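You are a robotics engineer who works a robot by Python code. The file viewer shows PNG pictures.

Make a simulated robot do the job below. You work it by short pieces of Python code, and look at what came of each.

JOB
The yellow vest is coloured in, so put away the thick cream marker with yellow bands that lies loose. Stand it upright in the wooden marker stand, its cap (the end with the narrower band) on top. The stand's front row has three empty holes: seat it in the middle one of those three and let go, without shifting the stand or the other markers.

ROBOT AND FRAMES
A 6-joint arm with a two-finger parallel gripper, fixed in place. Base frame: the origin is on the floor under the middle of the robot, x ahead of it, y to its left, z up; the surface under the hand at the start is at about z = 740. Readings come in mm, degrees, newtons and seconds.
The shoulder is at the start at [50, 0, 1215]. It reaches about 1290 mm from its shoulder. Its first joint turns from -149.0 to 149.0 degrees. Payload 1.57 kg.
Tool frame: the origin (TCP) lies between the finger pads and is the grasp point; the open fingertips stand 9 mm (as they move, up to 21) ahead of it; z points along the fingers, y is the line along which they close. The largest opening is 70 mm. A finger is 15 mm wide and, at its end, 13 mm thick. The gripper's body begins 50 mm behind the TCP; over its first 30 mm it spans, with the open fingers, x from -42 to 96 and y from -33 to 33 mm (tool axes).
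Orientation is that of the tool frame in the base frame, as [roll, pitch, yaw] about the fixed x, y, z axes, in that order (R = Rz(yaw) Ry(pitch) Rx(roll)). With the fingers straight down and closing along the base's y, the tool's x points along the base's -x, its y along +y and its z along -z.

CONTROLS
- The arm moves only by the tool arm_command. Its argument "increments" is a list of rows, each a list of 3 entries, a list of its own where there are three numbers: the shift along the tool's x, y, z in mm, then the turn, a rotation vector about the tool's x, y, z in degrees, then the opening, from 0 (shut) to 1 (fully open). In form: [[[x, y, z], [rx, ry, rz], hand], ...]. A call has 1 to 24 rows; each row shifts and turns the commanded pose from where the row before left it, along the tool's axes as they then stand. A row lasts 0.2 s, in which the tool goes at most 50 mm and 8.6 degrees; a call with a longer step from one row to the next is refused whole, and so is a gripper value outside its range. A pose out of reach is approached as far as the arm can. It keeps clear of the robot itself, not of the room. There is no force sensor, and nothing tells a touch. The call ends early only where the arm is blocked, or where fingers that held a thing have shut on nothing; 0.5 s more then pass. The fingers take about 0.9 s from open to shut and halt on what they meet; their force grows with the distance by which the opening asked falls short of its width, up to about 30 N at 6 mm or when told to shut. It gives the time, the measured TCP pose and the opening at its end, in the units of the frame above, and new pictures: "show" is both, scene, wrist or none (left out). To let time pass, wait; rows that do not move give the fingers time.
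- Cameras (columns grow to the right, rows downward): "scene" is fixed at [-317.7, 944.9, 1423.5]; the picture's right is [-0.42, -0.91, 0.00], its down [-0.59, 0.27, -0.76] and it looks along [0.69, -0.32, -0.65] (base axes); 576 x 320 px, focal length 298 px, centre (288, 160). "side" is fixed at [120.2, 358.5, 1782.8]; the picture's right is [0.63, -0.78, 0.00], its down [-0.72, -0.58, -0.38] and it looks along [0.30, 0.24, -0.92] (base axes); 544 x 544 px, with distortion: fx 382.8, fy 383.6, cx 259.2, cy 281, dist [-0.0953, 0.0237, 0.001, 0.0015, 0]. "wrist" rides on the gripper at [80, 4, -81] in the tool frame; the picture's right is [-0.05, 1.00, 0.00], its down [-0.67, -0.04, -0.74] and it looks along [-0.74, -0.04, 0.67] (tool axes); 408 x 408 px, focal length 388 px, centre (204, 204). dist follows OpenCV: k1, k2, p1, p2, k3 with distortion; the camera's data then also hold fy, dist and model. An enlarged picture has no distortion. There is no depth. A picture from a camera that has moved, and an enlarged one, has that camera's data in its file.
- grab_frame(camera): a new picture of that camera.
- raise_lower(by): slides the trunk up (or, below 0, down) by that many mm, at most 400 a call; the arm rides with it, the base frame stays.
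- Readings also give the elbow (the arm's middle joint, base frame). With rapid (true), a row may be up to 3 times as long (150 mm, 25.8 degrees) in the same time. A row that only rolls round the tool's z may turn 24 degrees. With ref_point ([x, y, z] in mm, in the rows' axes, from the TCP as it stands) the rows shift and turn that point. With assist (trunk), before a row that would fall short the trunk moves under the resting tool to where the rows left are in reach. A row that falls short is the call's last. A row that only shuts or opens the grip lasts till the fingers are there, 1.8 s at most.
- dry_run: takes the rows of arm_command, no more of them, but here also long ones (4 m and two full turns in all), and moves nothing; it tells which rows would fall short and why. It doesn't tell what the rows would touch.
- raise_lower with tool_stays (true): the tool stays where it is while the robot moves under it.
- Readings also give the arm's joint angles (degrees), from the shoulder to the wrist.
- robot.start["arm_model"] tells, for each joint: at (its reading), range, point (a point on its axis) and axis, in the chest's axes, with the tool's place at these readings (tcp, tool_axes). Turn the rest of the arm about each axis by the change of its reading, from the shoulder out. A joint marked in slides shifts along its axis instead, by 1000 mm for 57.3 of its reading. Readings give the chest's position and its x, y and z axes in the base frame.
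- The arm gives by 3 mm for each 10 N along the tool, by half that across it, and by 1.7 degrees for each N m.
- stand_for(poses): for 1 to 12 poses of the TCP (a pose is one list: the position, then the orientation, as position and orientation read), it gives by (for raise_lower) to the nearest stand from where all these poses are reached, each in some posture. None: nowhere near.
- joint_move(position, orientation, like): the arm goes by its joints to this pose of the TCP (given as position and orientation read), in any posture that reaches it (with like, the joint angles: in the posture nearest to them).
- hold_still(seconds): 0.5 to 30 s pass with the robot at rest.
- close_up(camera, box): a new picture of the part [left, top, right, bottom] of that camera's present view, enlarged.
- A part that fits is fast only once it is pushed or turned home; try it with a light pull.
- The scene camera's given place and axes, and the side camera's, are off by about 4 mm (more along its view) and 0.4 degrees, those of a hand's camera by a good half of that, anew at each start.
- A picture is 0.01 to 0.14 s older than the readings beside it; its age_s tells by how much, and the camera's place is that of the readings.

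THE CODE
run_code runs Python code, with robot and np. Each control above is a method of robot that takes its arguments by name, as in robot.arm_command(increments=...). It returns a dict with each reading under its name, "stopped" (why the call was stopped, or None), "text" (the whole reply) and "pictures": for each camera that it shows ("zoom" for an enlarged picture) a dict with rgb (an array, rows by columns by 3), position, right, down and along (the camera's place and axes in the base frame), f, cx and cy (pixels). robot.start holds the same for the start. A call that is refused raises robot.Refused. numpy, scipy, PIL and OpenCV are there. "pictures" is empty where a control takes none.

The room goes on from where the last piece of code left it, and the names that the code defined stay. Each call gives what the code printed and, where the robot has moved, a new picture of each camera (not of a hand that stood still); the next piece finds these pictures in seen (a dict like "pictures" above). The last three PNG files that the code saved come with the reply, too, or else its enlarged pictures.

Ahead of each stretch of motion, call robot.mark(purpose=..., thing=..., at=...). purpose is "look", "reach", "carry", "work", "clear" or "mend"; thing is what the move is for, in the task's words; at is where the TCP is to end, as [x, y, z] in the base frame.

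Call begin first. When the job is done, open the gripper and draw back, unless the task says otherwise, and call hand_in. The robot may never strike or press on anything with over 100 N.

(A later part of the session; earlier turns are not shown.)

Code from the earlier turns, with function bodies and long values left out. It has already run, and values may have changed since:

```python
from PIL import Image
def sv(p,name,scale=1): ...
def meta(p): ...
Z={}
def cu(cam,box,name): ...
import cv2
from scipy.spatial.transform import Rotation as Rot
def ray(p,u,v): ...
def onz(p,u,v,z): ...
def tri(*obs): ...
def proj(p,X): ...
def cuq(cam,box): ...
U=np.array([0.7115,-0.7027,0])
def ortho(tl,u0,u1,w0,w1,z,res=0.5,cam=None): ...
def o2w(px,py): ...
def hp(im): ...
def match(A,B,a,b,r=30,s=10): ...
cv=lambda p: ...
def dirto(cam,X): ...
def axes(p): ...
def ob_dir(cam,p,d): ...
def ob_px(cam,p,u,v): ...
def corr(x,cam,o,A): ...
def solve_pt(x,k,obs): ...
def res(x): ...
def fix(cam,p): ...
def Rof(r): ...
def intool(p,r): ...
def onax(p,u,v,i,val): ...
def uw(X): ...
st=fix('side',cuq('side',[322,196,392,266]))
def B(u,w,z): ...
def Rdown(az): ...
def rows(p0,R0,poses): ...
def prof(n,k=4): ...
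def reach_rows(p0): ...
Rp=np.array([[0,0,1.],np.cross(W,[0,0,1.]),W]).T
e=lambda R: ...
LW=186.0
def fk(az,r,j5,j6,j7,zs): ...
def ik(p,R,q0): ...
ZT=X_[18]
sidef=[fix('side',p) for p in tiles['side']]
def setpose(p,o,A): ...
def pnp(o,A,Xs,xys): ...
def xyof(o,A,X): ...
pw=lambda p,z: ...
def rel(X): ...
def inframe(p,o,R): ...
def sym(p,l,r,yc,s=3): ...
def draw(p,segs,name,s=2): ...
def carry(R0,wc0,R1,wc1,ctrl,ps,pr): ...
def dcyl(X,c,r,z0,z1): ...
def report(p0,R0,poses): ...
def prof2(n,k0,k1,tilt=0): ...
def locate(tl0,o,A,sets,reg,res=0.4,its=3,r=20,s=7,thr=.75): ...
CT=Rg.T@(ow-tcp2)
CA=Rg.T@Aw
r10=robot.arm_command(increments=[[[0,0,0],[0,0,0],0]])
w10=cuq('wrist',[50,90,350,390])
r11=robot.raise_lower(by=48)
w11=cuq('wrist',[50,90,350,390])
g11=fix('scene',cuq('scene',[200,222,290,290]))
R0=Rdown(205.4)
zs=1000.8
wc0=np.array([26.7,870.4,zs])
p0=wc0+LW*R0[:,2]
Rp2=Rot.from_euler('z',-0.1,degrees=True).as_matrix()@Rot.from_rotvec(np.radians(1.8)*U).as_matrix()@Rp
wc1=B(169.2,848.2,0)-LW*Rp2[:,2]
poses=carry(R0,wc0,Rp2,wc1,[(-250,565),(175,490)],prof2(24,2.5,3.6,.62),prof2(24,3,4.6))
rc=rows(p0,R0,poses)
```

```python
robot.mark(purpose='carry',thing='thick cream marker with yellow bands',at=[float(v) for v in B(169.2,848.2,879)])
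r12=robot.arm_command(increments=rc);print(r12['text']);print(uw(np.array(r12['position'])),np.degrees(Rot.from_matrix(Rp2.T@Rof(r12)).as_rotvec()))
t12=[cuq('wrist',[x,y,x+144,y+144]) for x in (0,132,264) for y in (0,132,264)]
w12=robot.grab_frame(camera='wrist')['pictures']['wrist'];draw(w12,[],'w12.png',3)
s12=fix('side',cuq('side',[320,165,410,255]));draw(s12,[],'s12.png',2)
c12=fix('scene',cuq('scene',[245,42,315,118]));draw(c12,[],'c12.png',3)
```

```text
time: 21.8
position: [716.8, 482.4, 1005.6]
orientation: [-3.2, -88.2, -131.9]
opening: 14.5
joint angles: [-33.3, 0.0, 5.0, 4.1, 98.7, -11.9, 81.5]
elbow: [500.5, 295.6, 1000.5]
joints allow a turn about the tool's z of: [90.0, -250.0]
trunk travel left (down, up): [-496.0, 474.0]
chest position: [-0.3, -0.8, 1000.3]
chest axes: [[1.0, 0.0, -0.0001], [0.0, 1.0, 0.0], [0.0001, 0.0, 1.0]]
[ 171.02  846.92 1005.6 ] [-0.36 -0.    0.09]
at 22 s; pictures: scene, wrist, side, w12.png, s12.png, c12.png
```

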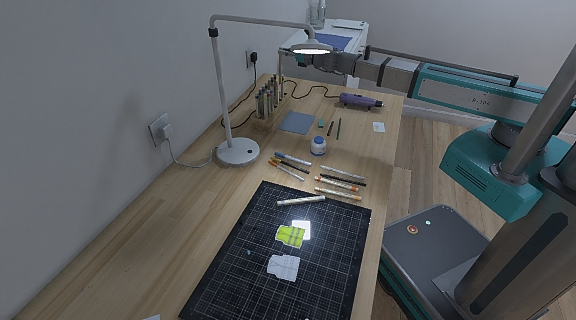

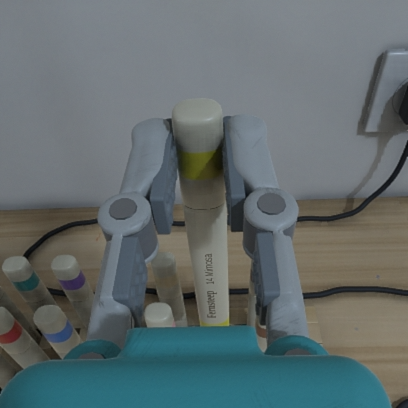

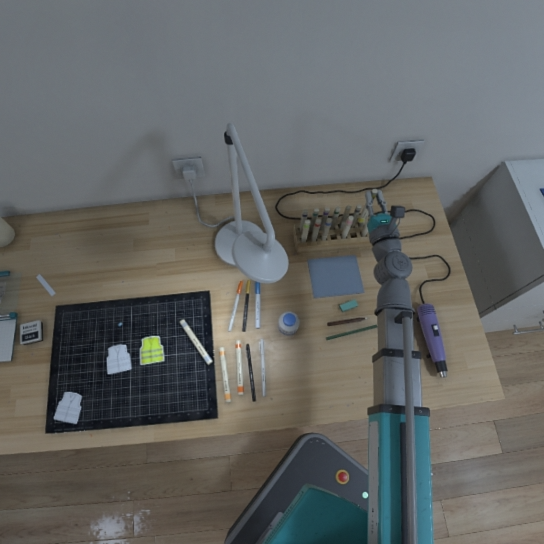

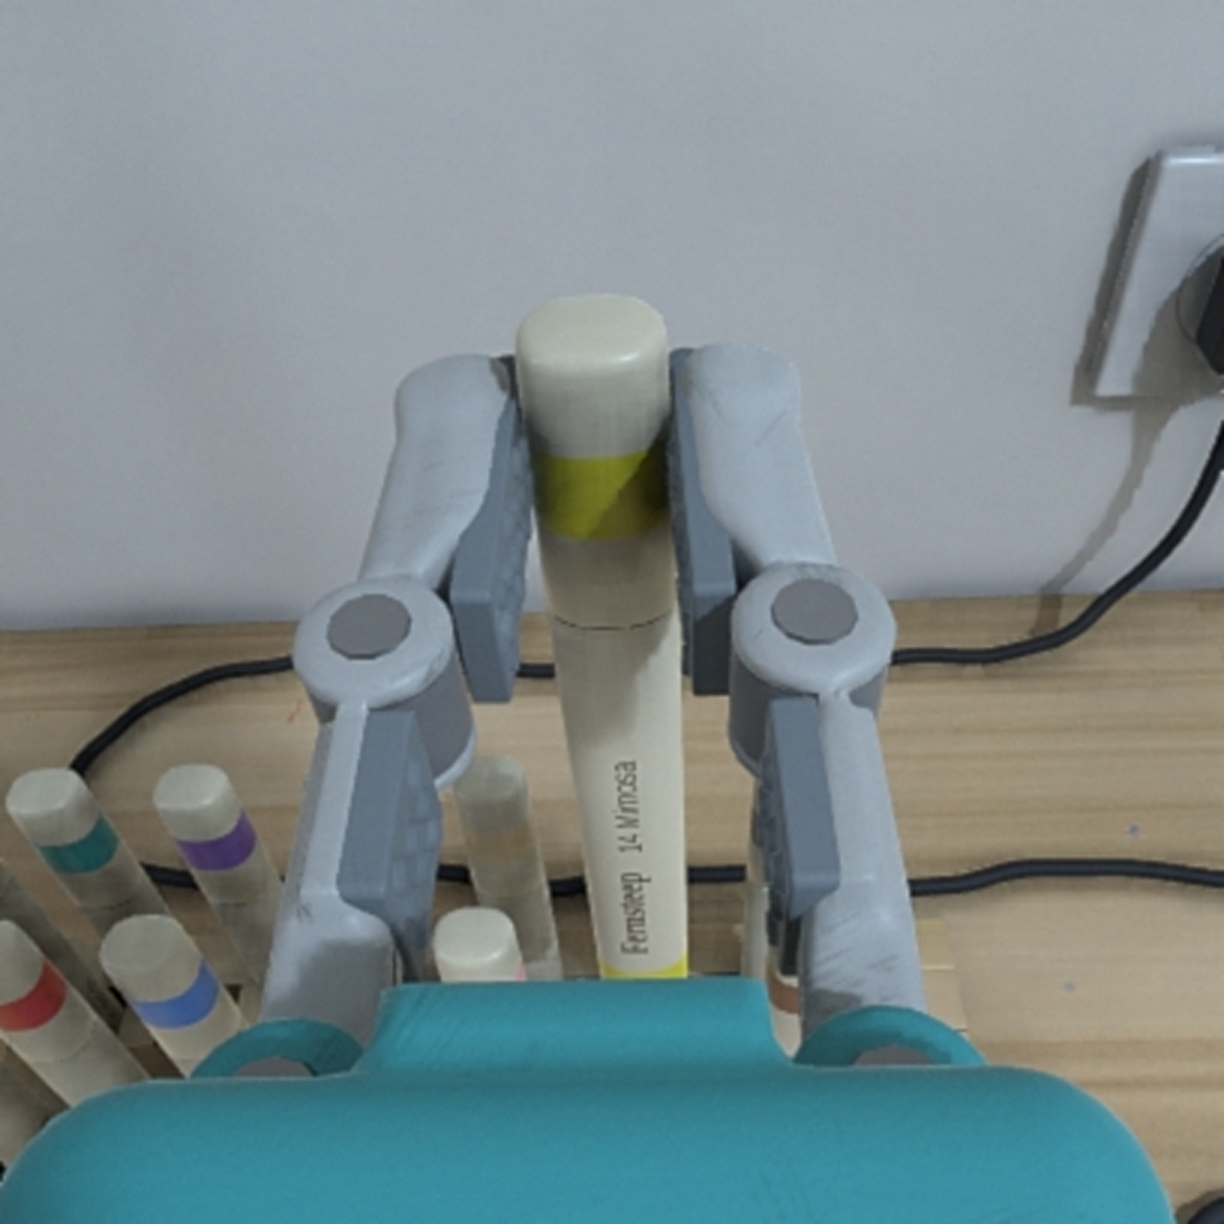

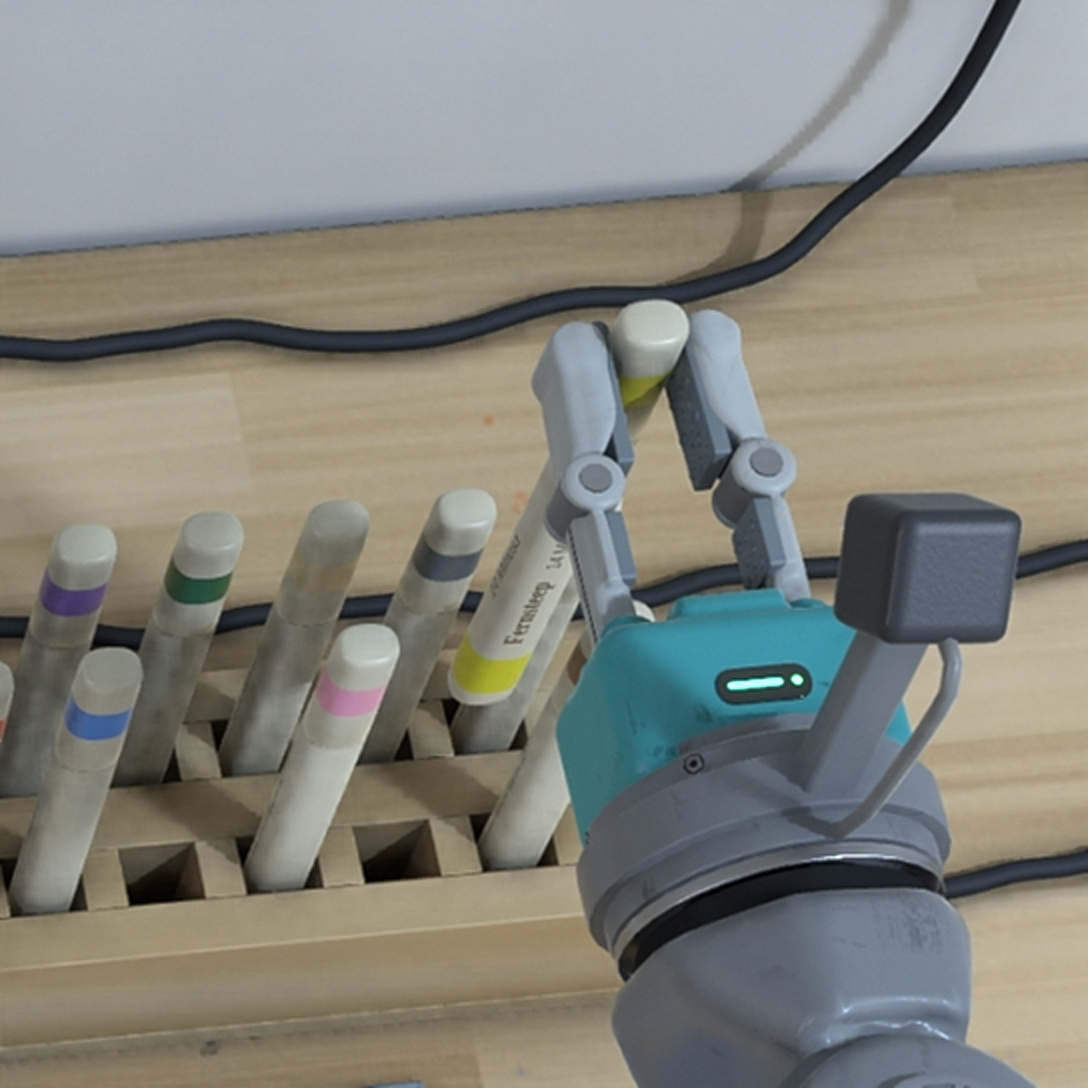

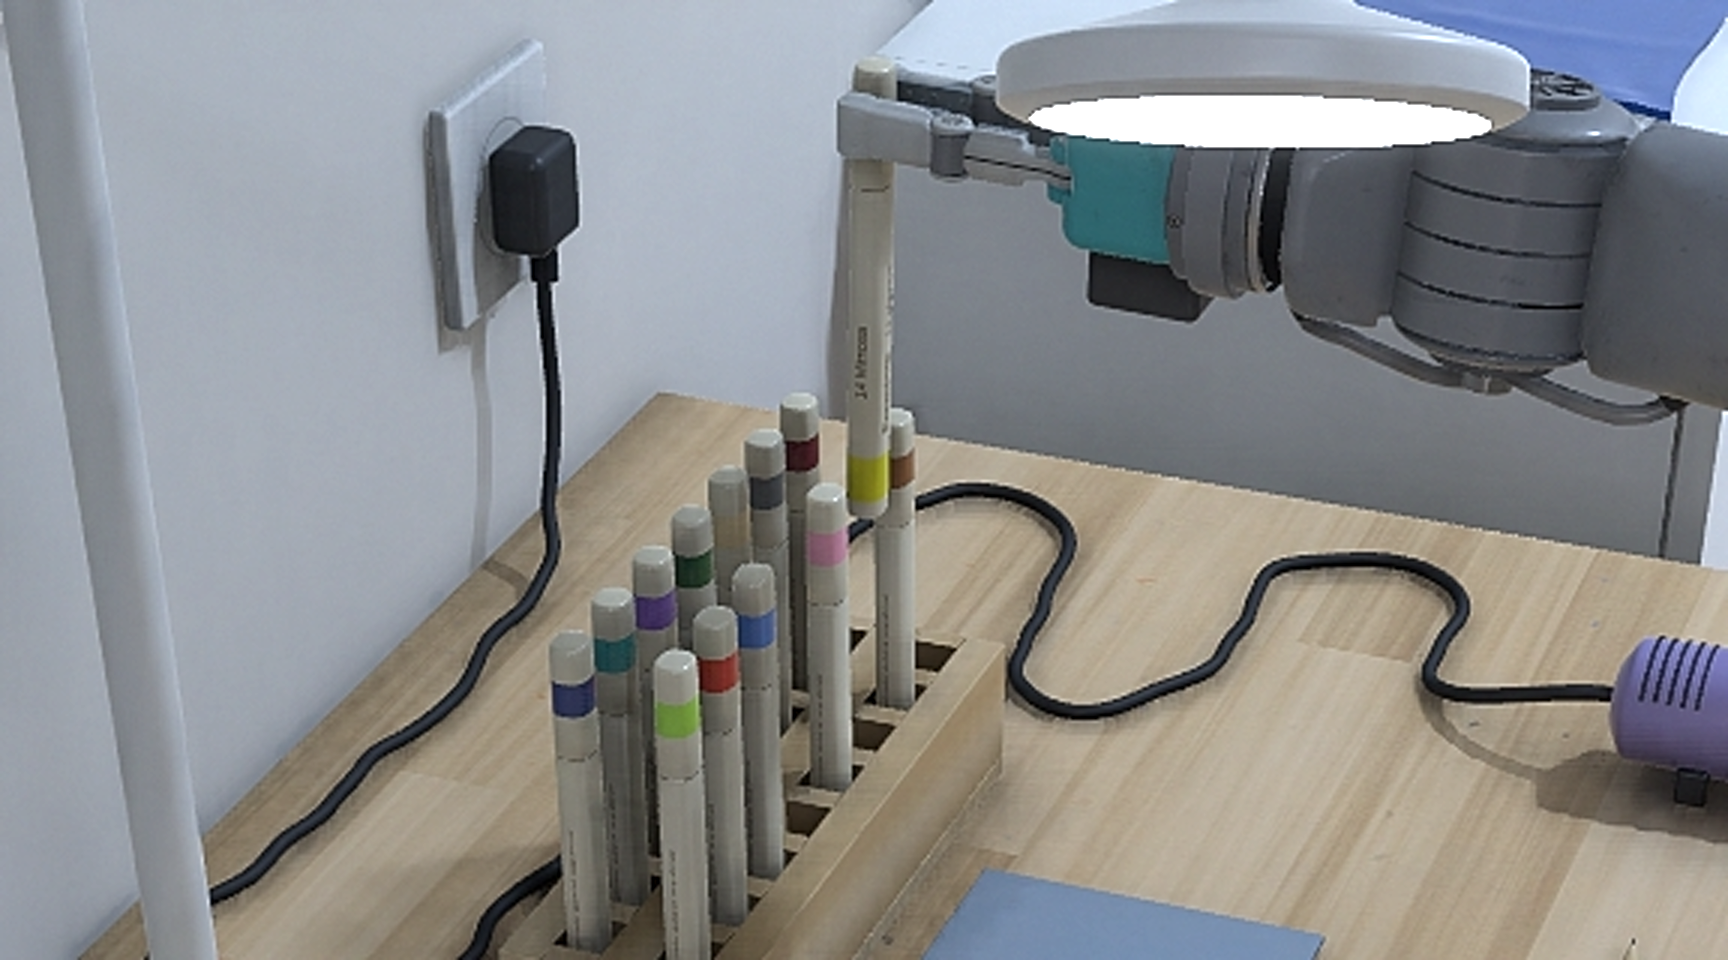

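```python
for n,p1,p2 in[('top',(651,323),(874,64)),('tailband',(491,672),(867.5,478)),('pink',(364,648),(826,490)),('grey',(463,511),(764,436)),('blue',(110,671),(754,569)),('purple',(84,547),(653,553))]:
    X,er=tri((s12,p1[0]/2,p1[1]/2),(c12,p2[0]/3,p2[1]/3));print(n,uw(X),er)
R12=Rof(r12);tn=np.array(r12['position'])+B(1,-1,2)
o12,A12=tn+R12@CT,R12@CA
reg=(-60,420,860,1160)
im=np.vstack([ortho(sidef,*reg,ZT,0.4),ortho([setpose(p,o12,A12) for p in t12],*reg,ZT,0.4)]);Image.fromarray(im).save('o12.png')
sA=fix('side',cuq('side',[338,186,392,244]));draw(sA,[],'sA.png',2)
cA=fix('scene',cuq('scene',[266,68,296,106]));draw(cA,[],'cA.png',3)
cB=fix('scene',cuq('scene',[266,44,296,84]))
```

```text
top [ 170.16  857.83 1022.28] [0.3, 0.3]
tailband [171.21 860.59 887.4 ] [1.6, 1.6]
pink [139.92 863.43 897.22] [0.7, 0.7]
grey [170.57 897.35 896.75] [0.5, 0.5]
blue [ 80.91 863.88 897.55] [0.6, 0.6]
purple [ 81.3  897.83 896.78] [0.5, 0.5]
at 22 s; pictures: o12.png, sA.png, cA.png
```

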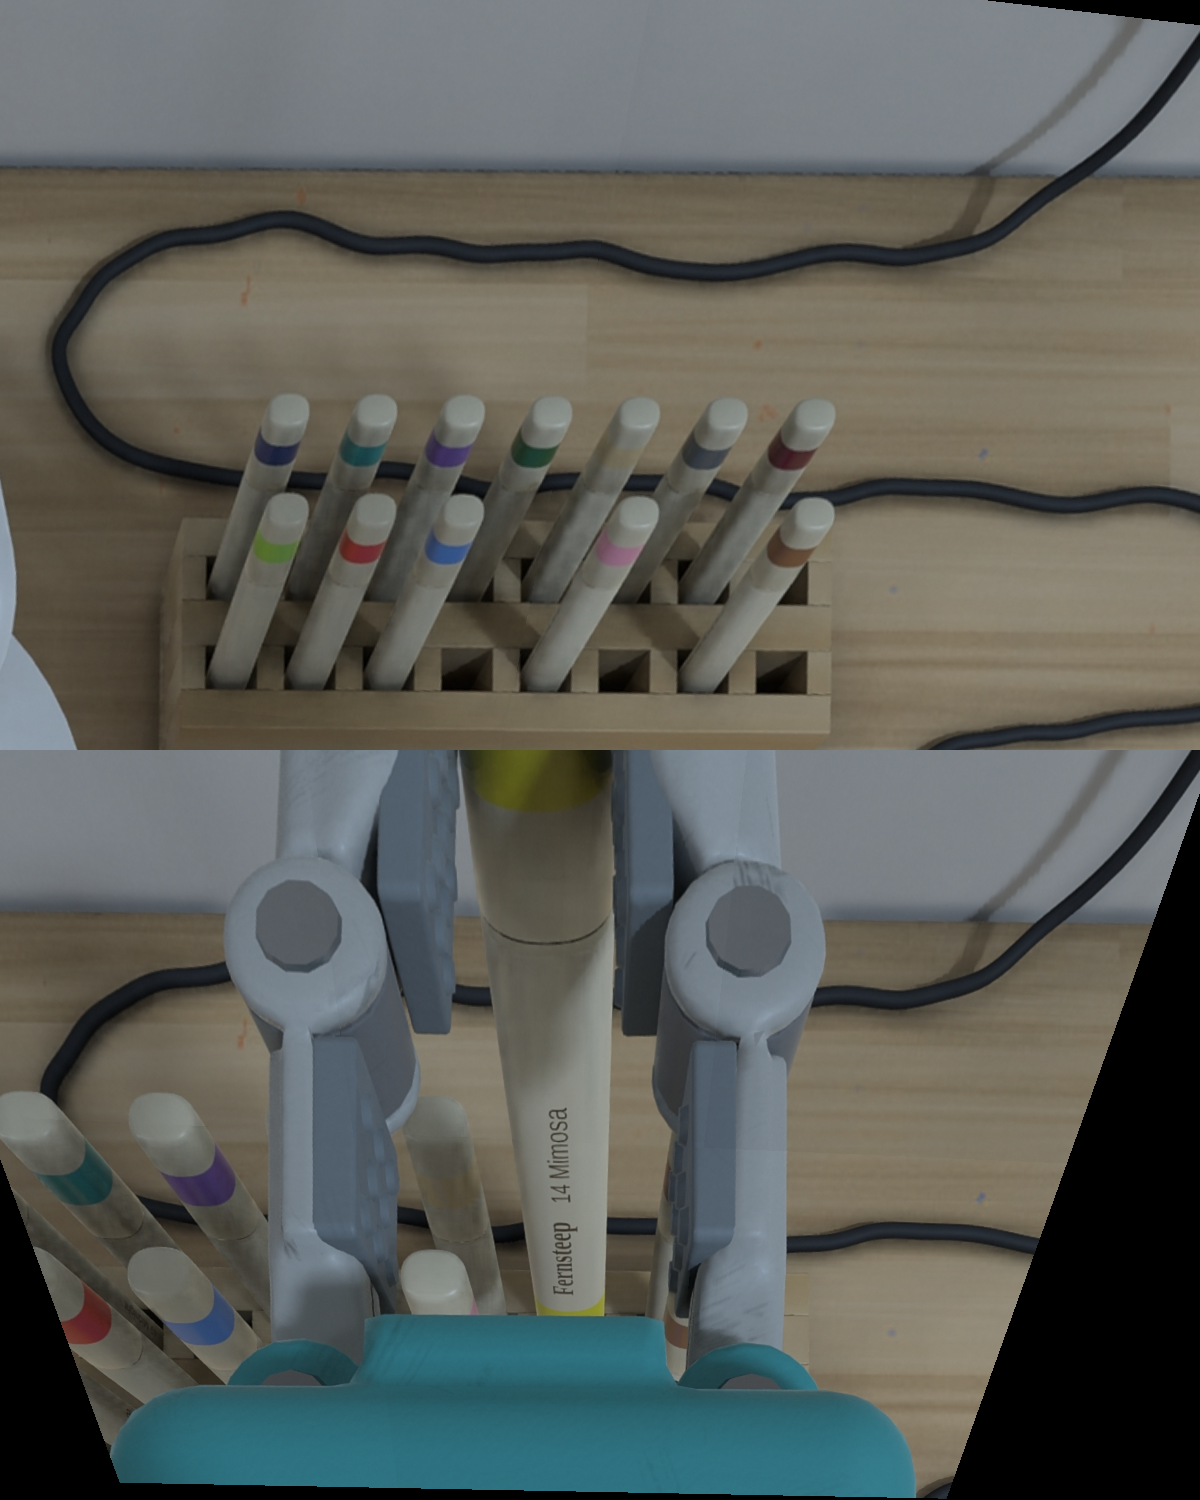

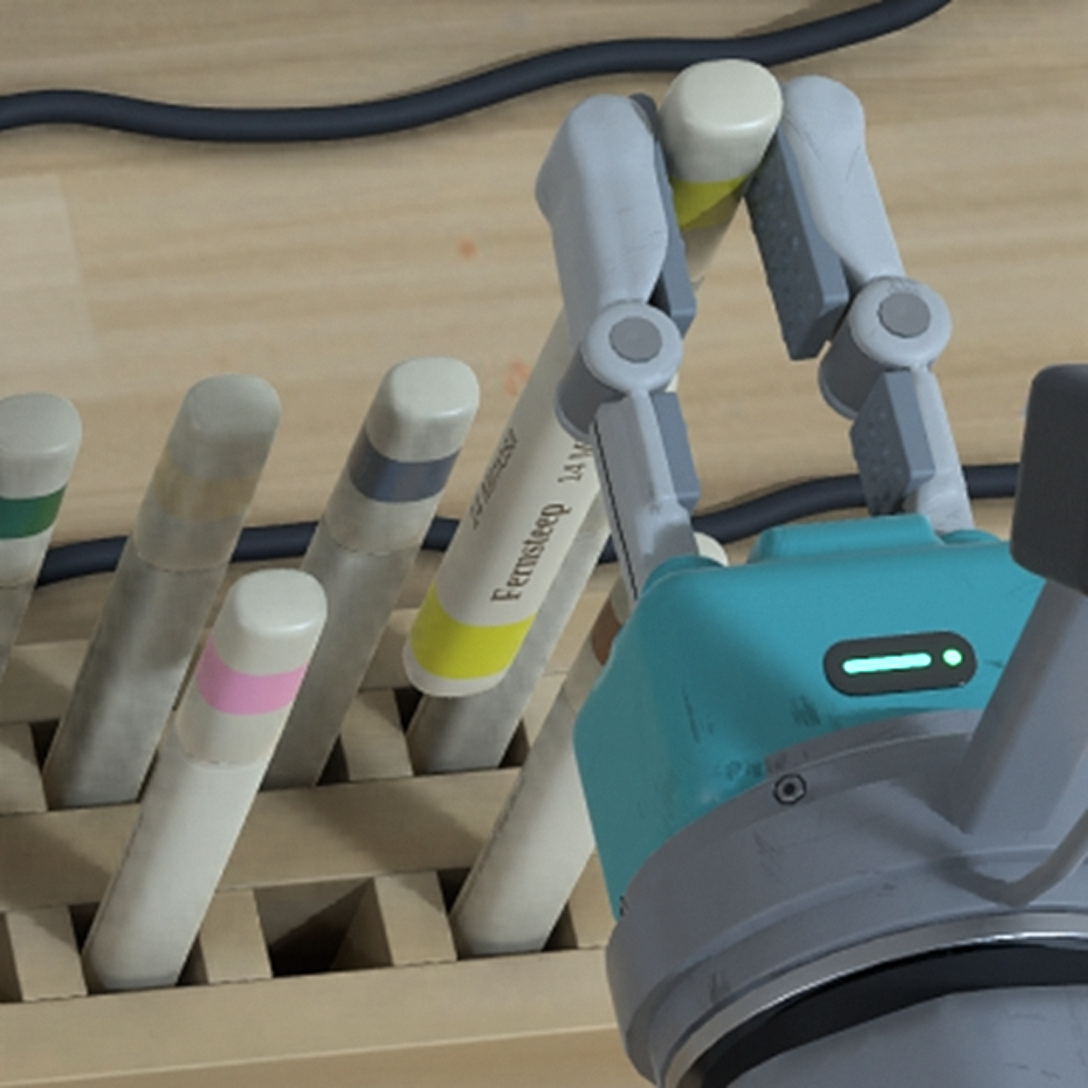

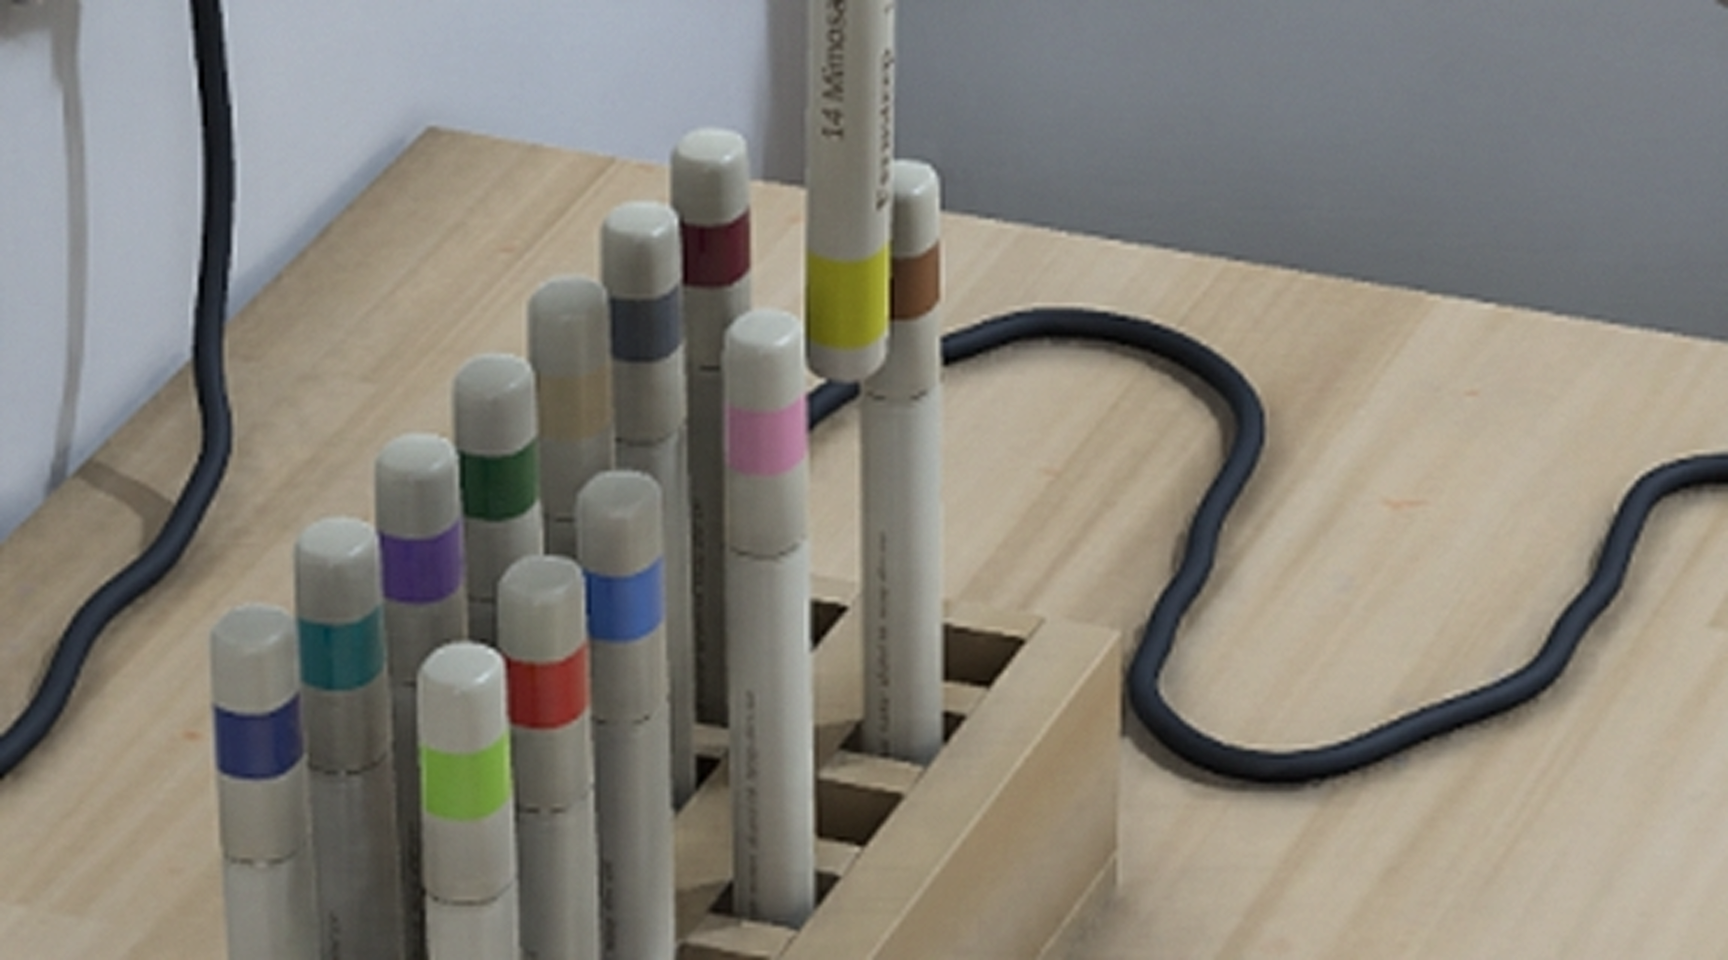

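```python
def plane(p,a,b_,s):
    o,d1=ray(p,a[0]/s,a[1]/s);_,d2=ray(p,b_[0]/s,b_[1]/s);n=np.cross(d1,d2);n/=np.linalg.norm(n);return n,n@o
def axis_at(pl,z):
    A=np.array([n[:2] for n,d in pl]);b_=np.array([d-n[2]*z for n,d in pl]);x=np.linalg.lstsq(A,b_,rcond=None)[0];return uw(np.r_[x,z]),(A@x-b_).round(2)
def edge(p,s,x,y,r=6,h=3,sl=0):
    im=cv2.GaussianBlur(cv2.resize(np.asarray(p['rgb']).astype(np.float32),None,fx=s,fy=s,interpolation=cv2.INTER_CUBIC),(0,0),1.0)
    xs=np.arange(x-r-1,x+r+2,.25)
    pr=np.mean([cv2.remap(im,(xs+sl*dy-.5)[None].astype(np.float32),np.full((1,len(xs)),y+dy-.5,np.float32),cv2.INTER_CUBIC)[0] for dy in range(-h,h+1)],0)
    g=np.linalg.norm(pr[8:]-pr[:-8],axis=1);return xs[4:-4][np.argmax(g)]
def mid(p,s,l,r_,y,sl=0):
    a,b_=edge(p,s,l,y,sl=sl),edge(p,s,r_,y,sl=sl);print('  ',y,a,b_);return((a+b_)/2,y)
ys=plane(sA,mid(sA,2,413,528,630,-.45),(721,101),2);yc_=plane(cA,mid(cA,3,806,889,300),mid(cA,3,806,896,20),3)
for z in(875,890,950,1007,1022): print('yellow',axis_at([ys,yc_],z))
ps=plane(sA,mid(sA,2,190,301,690,-.42),mid(sA,2,91,198,930,-.42),2);pc=plane(cA,mid(cA,3,725,807,440),mid(cA,3,733,812,885),3)
for z in(794,880,896): print('pink',axis_at([ps,pc],z))
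tp_=fix('side',Z['tops'])
bs=plane(tp_,mid(tp_,2,828,928,510,-.52),mid(tp_,2,700,795,765,-.52),2);bc=plane(cA,mid(cA,3,861,941,440),mid(cA,3,863,941,725),3)
for z in(794,880,896): print('brown',axis_at([bs,bc],z))
for n,a,b_ in[('FR',(392,965),(903,794)),('FL',(273,977),(866,846))]:
    X,er=tri((sA,a[0]/2,a[1]/2),(cA,b_[0]/3,b_[1]/3));print(n,uw(X),er)
for a in[(252,889),(373,878),(392,965),(273,977)]: print(uw(onz(sA,a[0]/2,a[1]/2,794.1)))
w12t=setpose(w12,CT,CA)
for n,a,b_ in[('pinL',(369,623),(634,338)),('pinR',(814,609),(903,313))]:
    Xt=onax(w12t,a[0]/3,a[1]/3,0,8.8);print(n,Xt,uw(onz(sA,b_[0]/2,b_[1]/2,1022.3-15.2+8.8-.5)))
for uv in[(518,340),(667,335),(551,600),(681,600),(598,950),(686,950)]: print(uv,onax(w12t,uv[0]/3,uv[1]/3,2,14.3))
```

```text
630 411.25 528.5
   300 805.0 889.0
   20 808.75 894.25
yellow (array([172.47, 862.6 , 875.  ]), array([-0., -0.]))
yellow (array([172.31, 862.15, 890.  ]), array([-0., -0.]))
yellow (array([171.67, 860.32, 950.  ]), array([-0., -0.]))
yellow (array([ 171.07,  858.59, 1007.  ]), array([ 0., -0.]))
yellow (array([ 170.91,  858.13, 1022.  ]), array([-0., -0.]))
   690 185.75 298.75
   930 90.0 198.25
   440 724.0 808.25
   885 733.75 814.0
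pink (array([141.91, 864.63, 794.  ]), array([0., 0.]))
pink (array([141.91, 864.57, 880.  ]), array([-0.,  0.]))
pink (array([141.9 , 864.56, 896.  ]), array([0., 0.]))
   510 824.25 928.5
   765 694.0 799.0
   440 860.0 940.0
   725 862.0 943.25
brown (array([201.84, 864.17, 794.  ]), array([0., 0.]))
brown (array([202.65, 864.79, 880.  ]), array([0., 0.]))
brown (array([202.8 , 864.91, 896.  ]), array([0., 0.]))
FR [181.2  856.21 794.04] [0.1, 0.1]
FL [161.78 855.8  794.42] [0.1, 0.1]
[161.87 872.25 794.1 ]
[181.53 872.   794.1 ]
[181.17 856.06 794.1 ]
[161.89 856.1  794.1 ]
pinL [  8.8  -17.64 -15.73] [ 153.4   826.65 1015.4 ]
pinR [  8.8   17.69 -15.92] [ 188.62  826.41 1015.4 ]
(518, 340) [14.1  -6.79 14.3 ]
(667, 335) [13.89  7.12 14.3 ]
(551, 600) [-21.89  -7.16  14.3 ]
(681, 600) [-22.69   7.95  14.3 ]
(598, 950) [-112.3    -7.64   14.3 ]
(686, 950) [-113.06    7.66   14.3 ]
at 22 s; pictures: none, as the robot has not moved
```

```python
r13=robot.arm_command(increments=[[[-0.07,0.7,2.1],[0,0,0.6],0]]);print(r13['text'])
r14=robot.raise_lower(by=-75);print(r14['text']);print(uw(np.array(r14['position'])),np.degrees(Rot.from_matrix(Rp2.T@Rof(r14)).as_rotvec()))
sB=fix('side',cuq('side',[334,190,388,244]));draw(sB,[],'sB.png',2)
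cB=fix('scene',cuq('scene',[264,60,300,106]));draw(cB,[],'cB.png',3)
wB=cuq('wrist',[50,90,350,390]);draw(wB,[],'wB.png',3)
```

```text
time: 22.5
position: [717.3, 485.5, 1005.6]
orientation: [-16.5, -88.2, -118.3]
opening: 14.5
joint angles: [-33.3, 0.0, 5.1, 4.2, 98.7, -11.8, 82.0]
elbow: [503.4, 299.1, 1001.6]
joints allow a turn about the tool's z of: [90.0, -250.0]
trunk travel left (down, up): [-496.0, 474.0]
chest position: [-0.3, -0.7, 1000.3]
chest axes: [[1.0, 0.0, -0.0001], [0.0, 1.0, -0.0001], [0.0001, 0.0001, 1.0]]
time: 23.9
position: [717.4, 485.3, 930.6]
orientation: [-19.0, -88.3, -115.8]
opening: 14.5
joint angles: [-33.3, 0.0, 5.1, 4.2, 98.0, -11.8, 82.7]
elbow: [502.2, 297.2, 927.8]
trunk travel left (down, up): [-421.0, 549.0]
chest position: [0.6, -1.2, 925.7]
chest axes: [[1.0, 0.0, -0.0001], [0.0, 1.0, -0.0001], [0.0001, 0.0001, 1.0]]
[169.41 849.41 930.6 ] [-0.07 -0.19  0.55]
at 24 s; pictures: scene, wrist, side, sB.png, cB.png, wB.png
```

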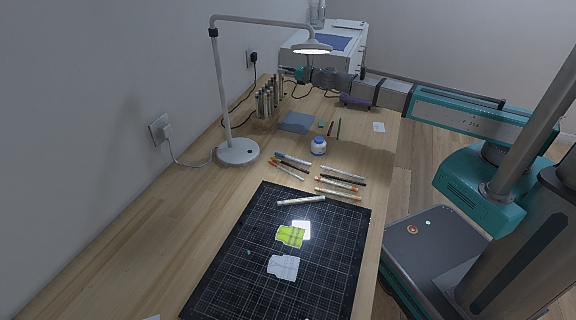

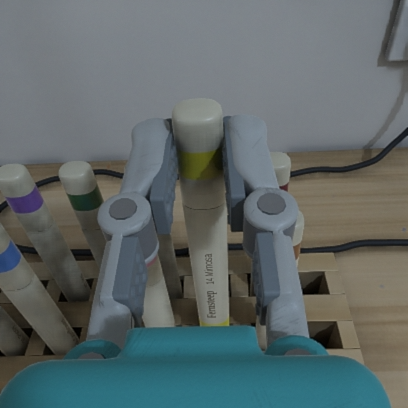

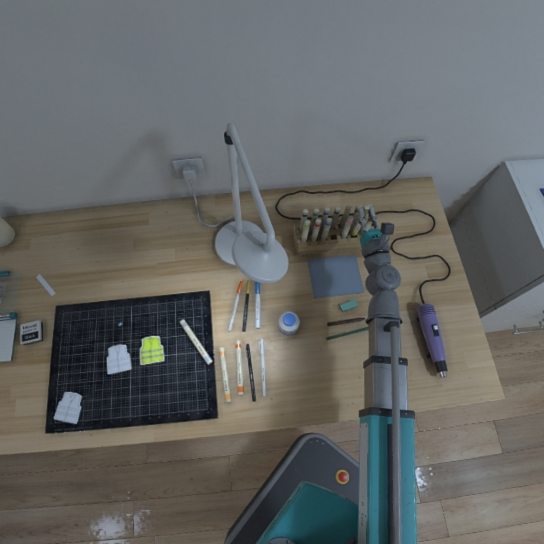

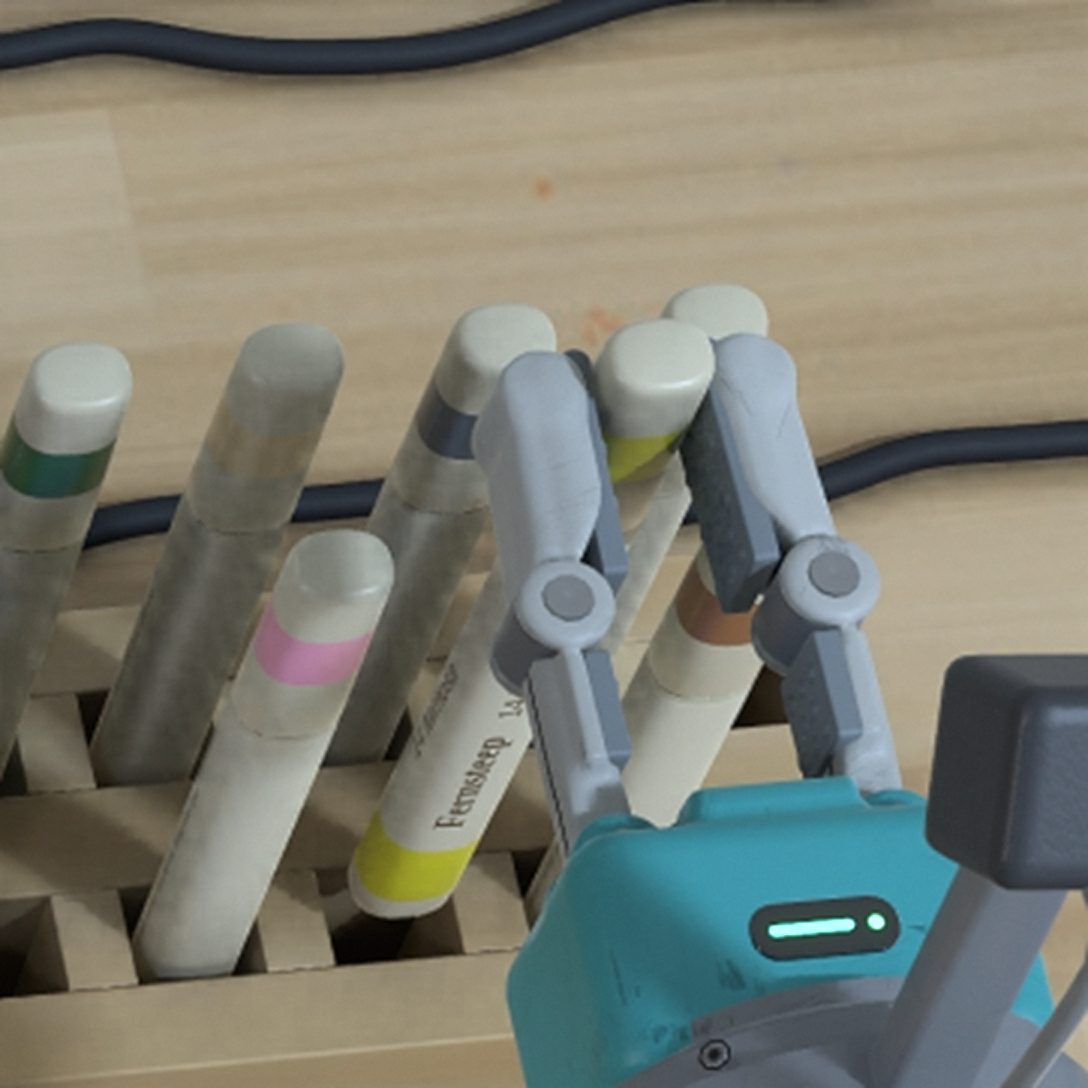

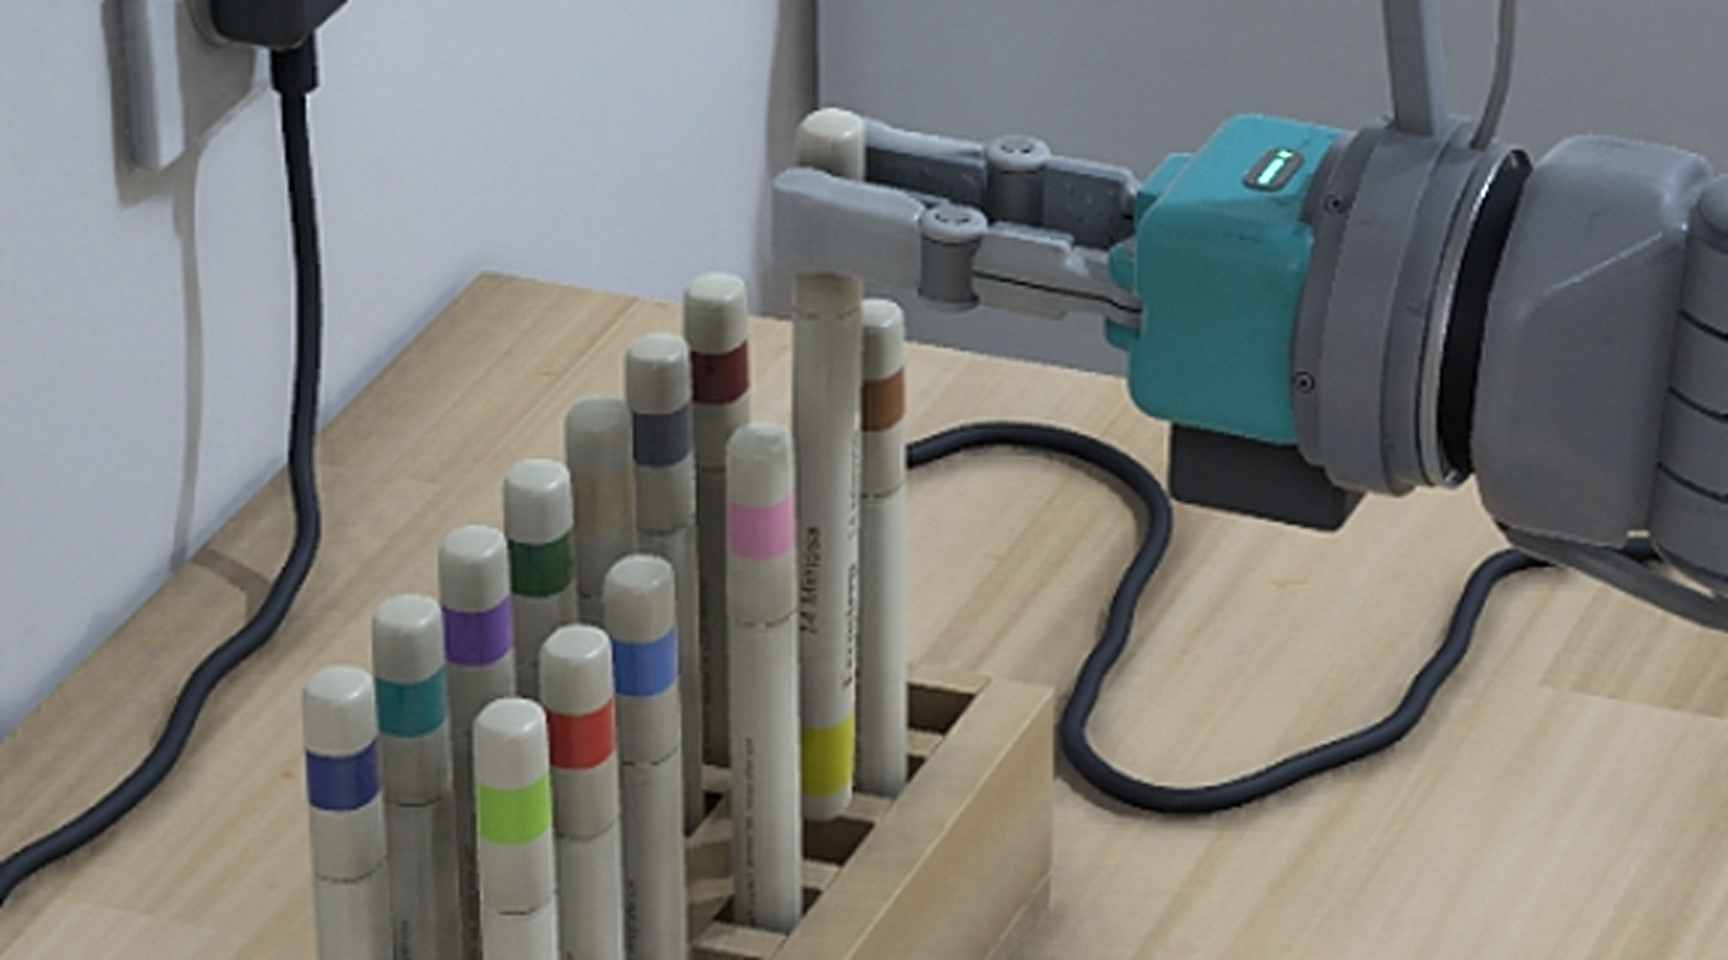

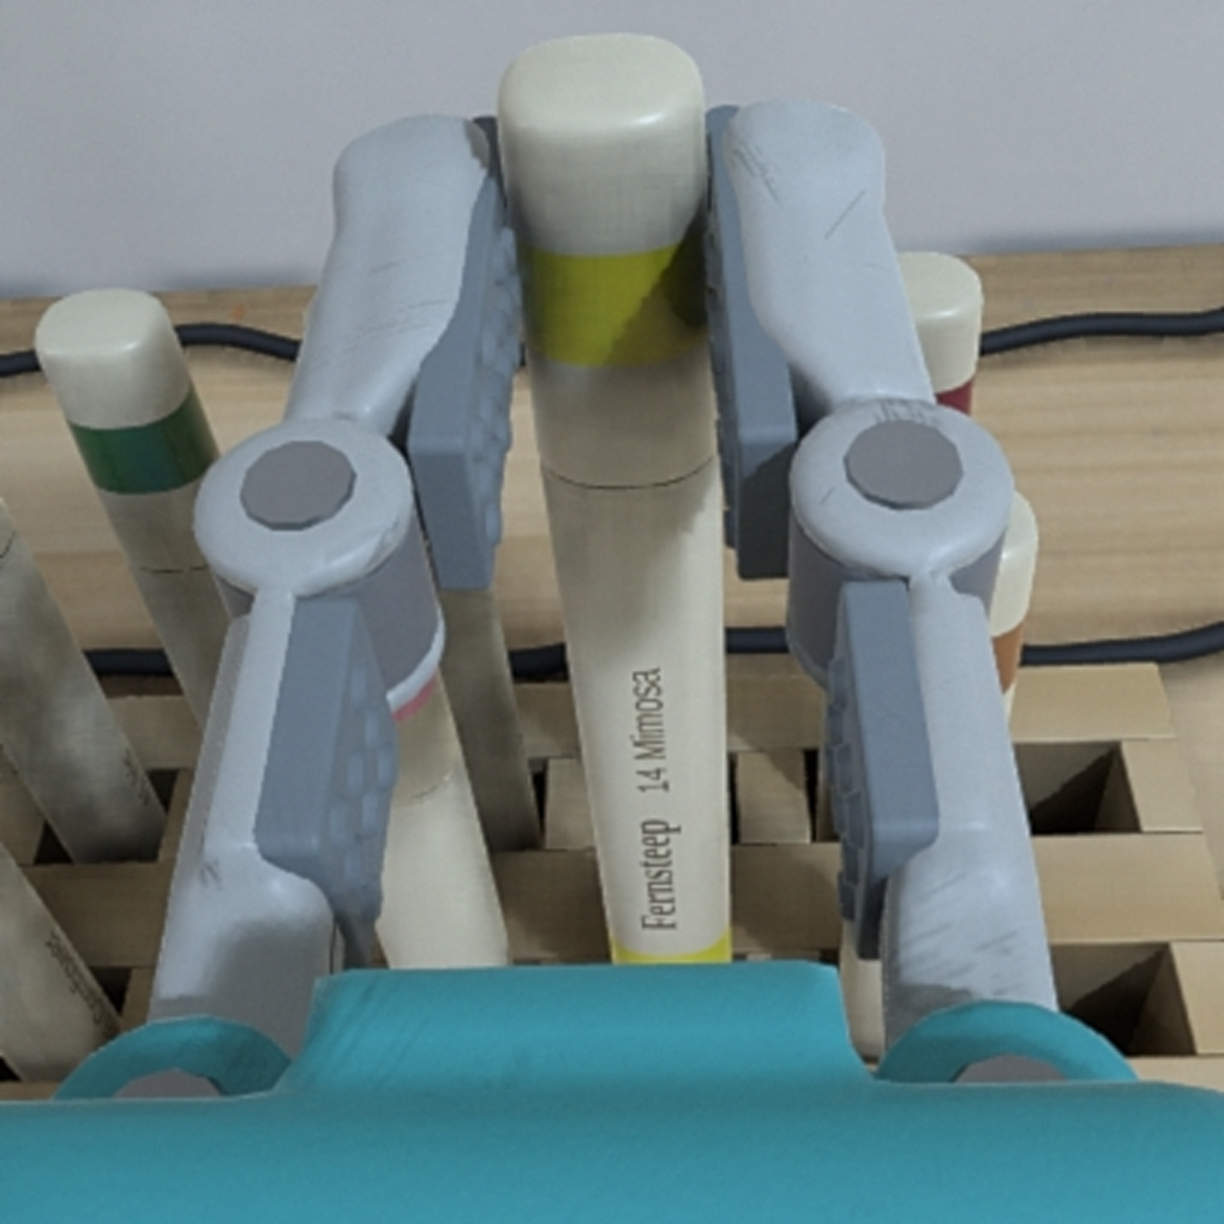

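```python
ys=plane(sB,mid(sB,2,358,470,860,-.45),(656,357),2);yc_=plane(cB,mid(cB,3,793,862,380),mid(cB,3,797,864,150),3)
for z in(800,850,932,947): print('yellow',axis_at([ys,yc_],z))
X,er=tri((sB,656/2,357/2),(cB,830/3,121/3));print('top',uw(X),er)
for a,b_ in[((567,598),(953,217)),((834,573),(1018,147))]:
    X,er=tri((sB,a[0]/2,a[1]/2),(cB,b_[0]/3,b_[1]/3));print('pin',uw(X),er)
# wrist pose from the stand's corners
cor=[((1157,663),None)]
stA=ortho([st],100,260,845,930,794.1,0.125)
R14=Rof(r14);tn=B(171.6,846.3,931.7);o14,A14=tn+R14@CT,R14@CA
stB=ortho([setpose(wB,o14,A14)],100,260,845,930,794.1,0.125)
Image.fromarray(np.clip(np.vstack([stA,stB])*1.6,0,255).astype(np.uint8)).save('stw.png')
def ring(c,R,a=7.8,b=6.4,n=3.2,N=28):
    t=np.linspace(0,2*np.pi,N+1);P_=[c+R[:,1]*a*np.sign(np.cos(x))*abs(np.cos(x))**(2/n)+R[:,2]*b*np.sign(np.sin(x))*abs(np.sin(x))**(2/n) for x in t];return list(zip(P_[:-1],P_[1:]))
segs=[]
for x in(14,-21,-112,-127,-131): segs+=ring(tn+R14@[x,0,14.3],R14)
print('model tail',uw(tn+R14@[-132,0,14.3]))
draw(sB,segs,'sB.png',2);draw(cB,segs,'cB.png',3)
```

```text
860 352.0 469.75
   380 792.0 862.0
   150 799.25 865.0
yellow (array([172.2 , 865.65, 800.  ]), array([0., 0.]))
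yellow (array([171.89, 863.89, 850.  ]), array([0., 0.]))
yellow (array([171.39, 861.  , 932.  ]), array([0., 0.]))
yellow (array([171.29, 860.48, 947.  ]), array([0., 0.]))
top [170.76 860.28 947.87] [0.6, 0.6]
pin [153.97 829.47 940.63] [0.2, 0.2]
pin [189.4  829.27 940.29] [0.1, 0.1]
model tail [170.38 864.32 800.16]
at 24 s; pictures: stw.png, sB.png, cB.png
```

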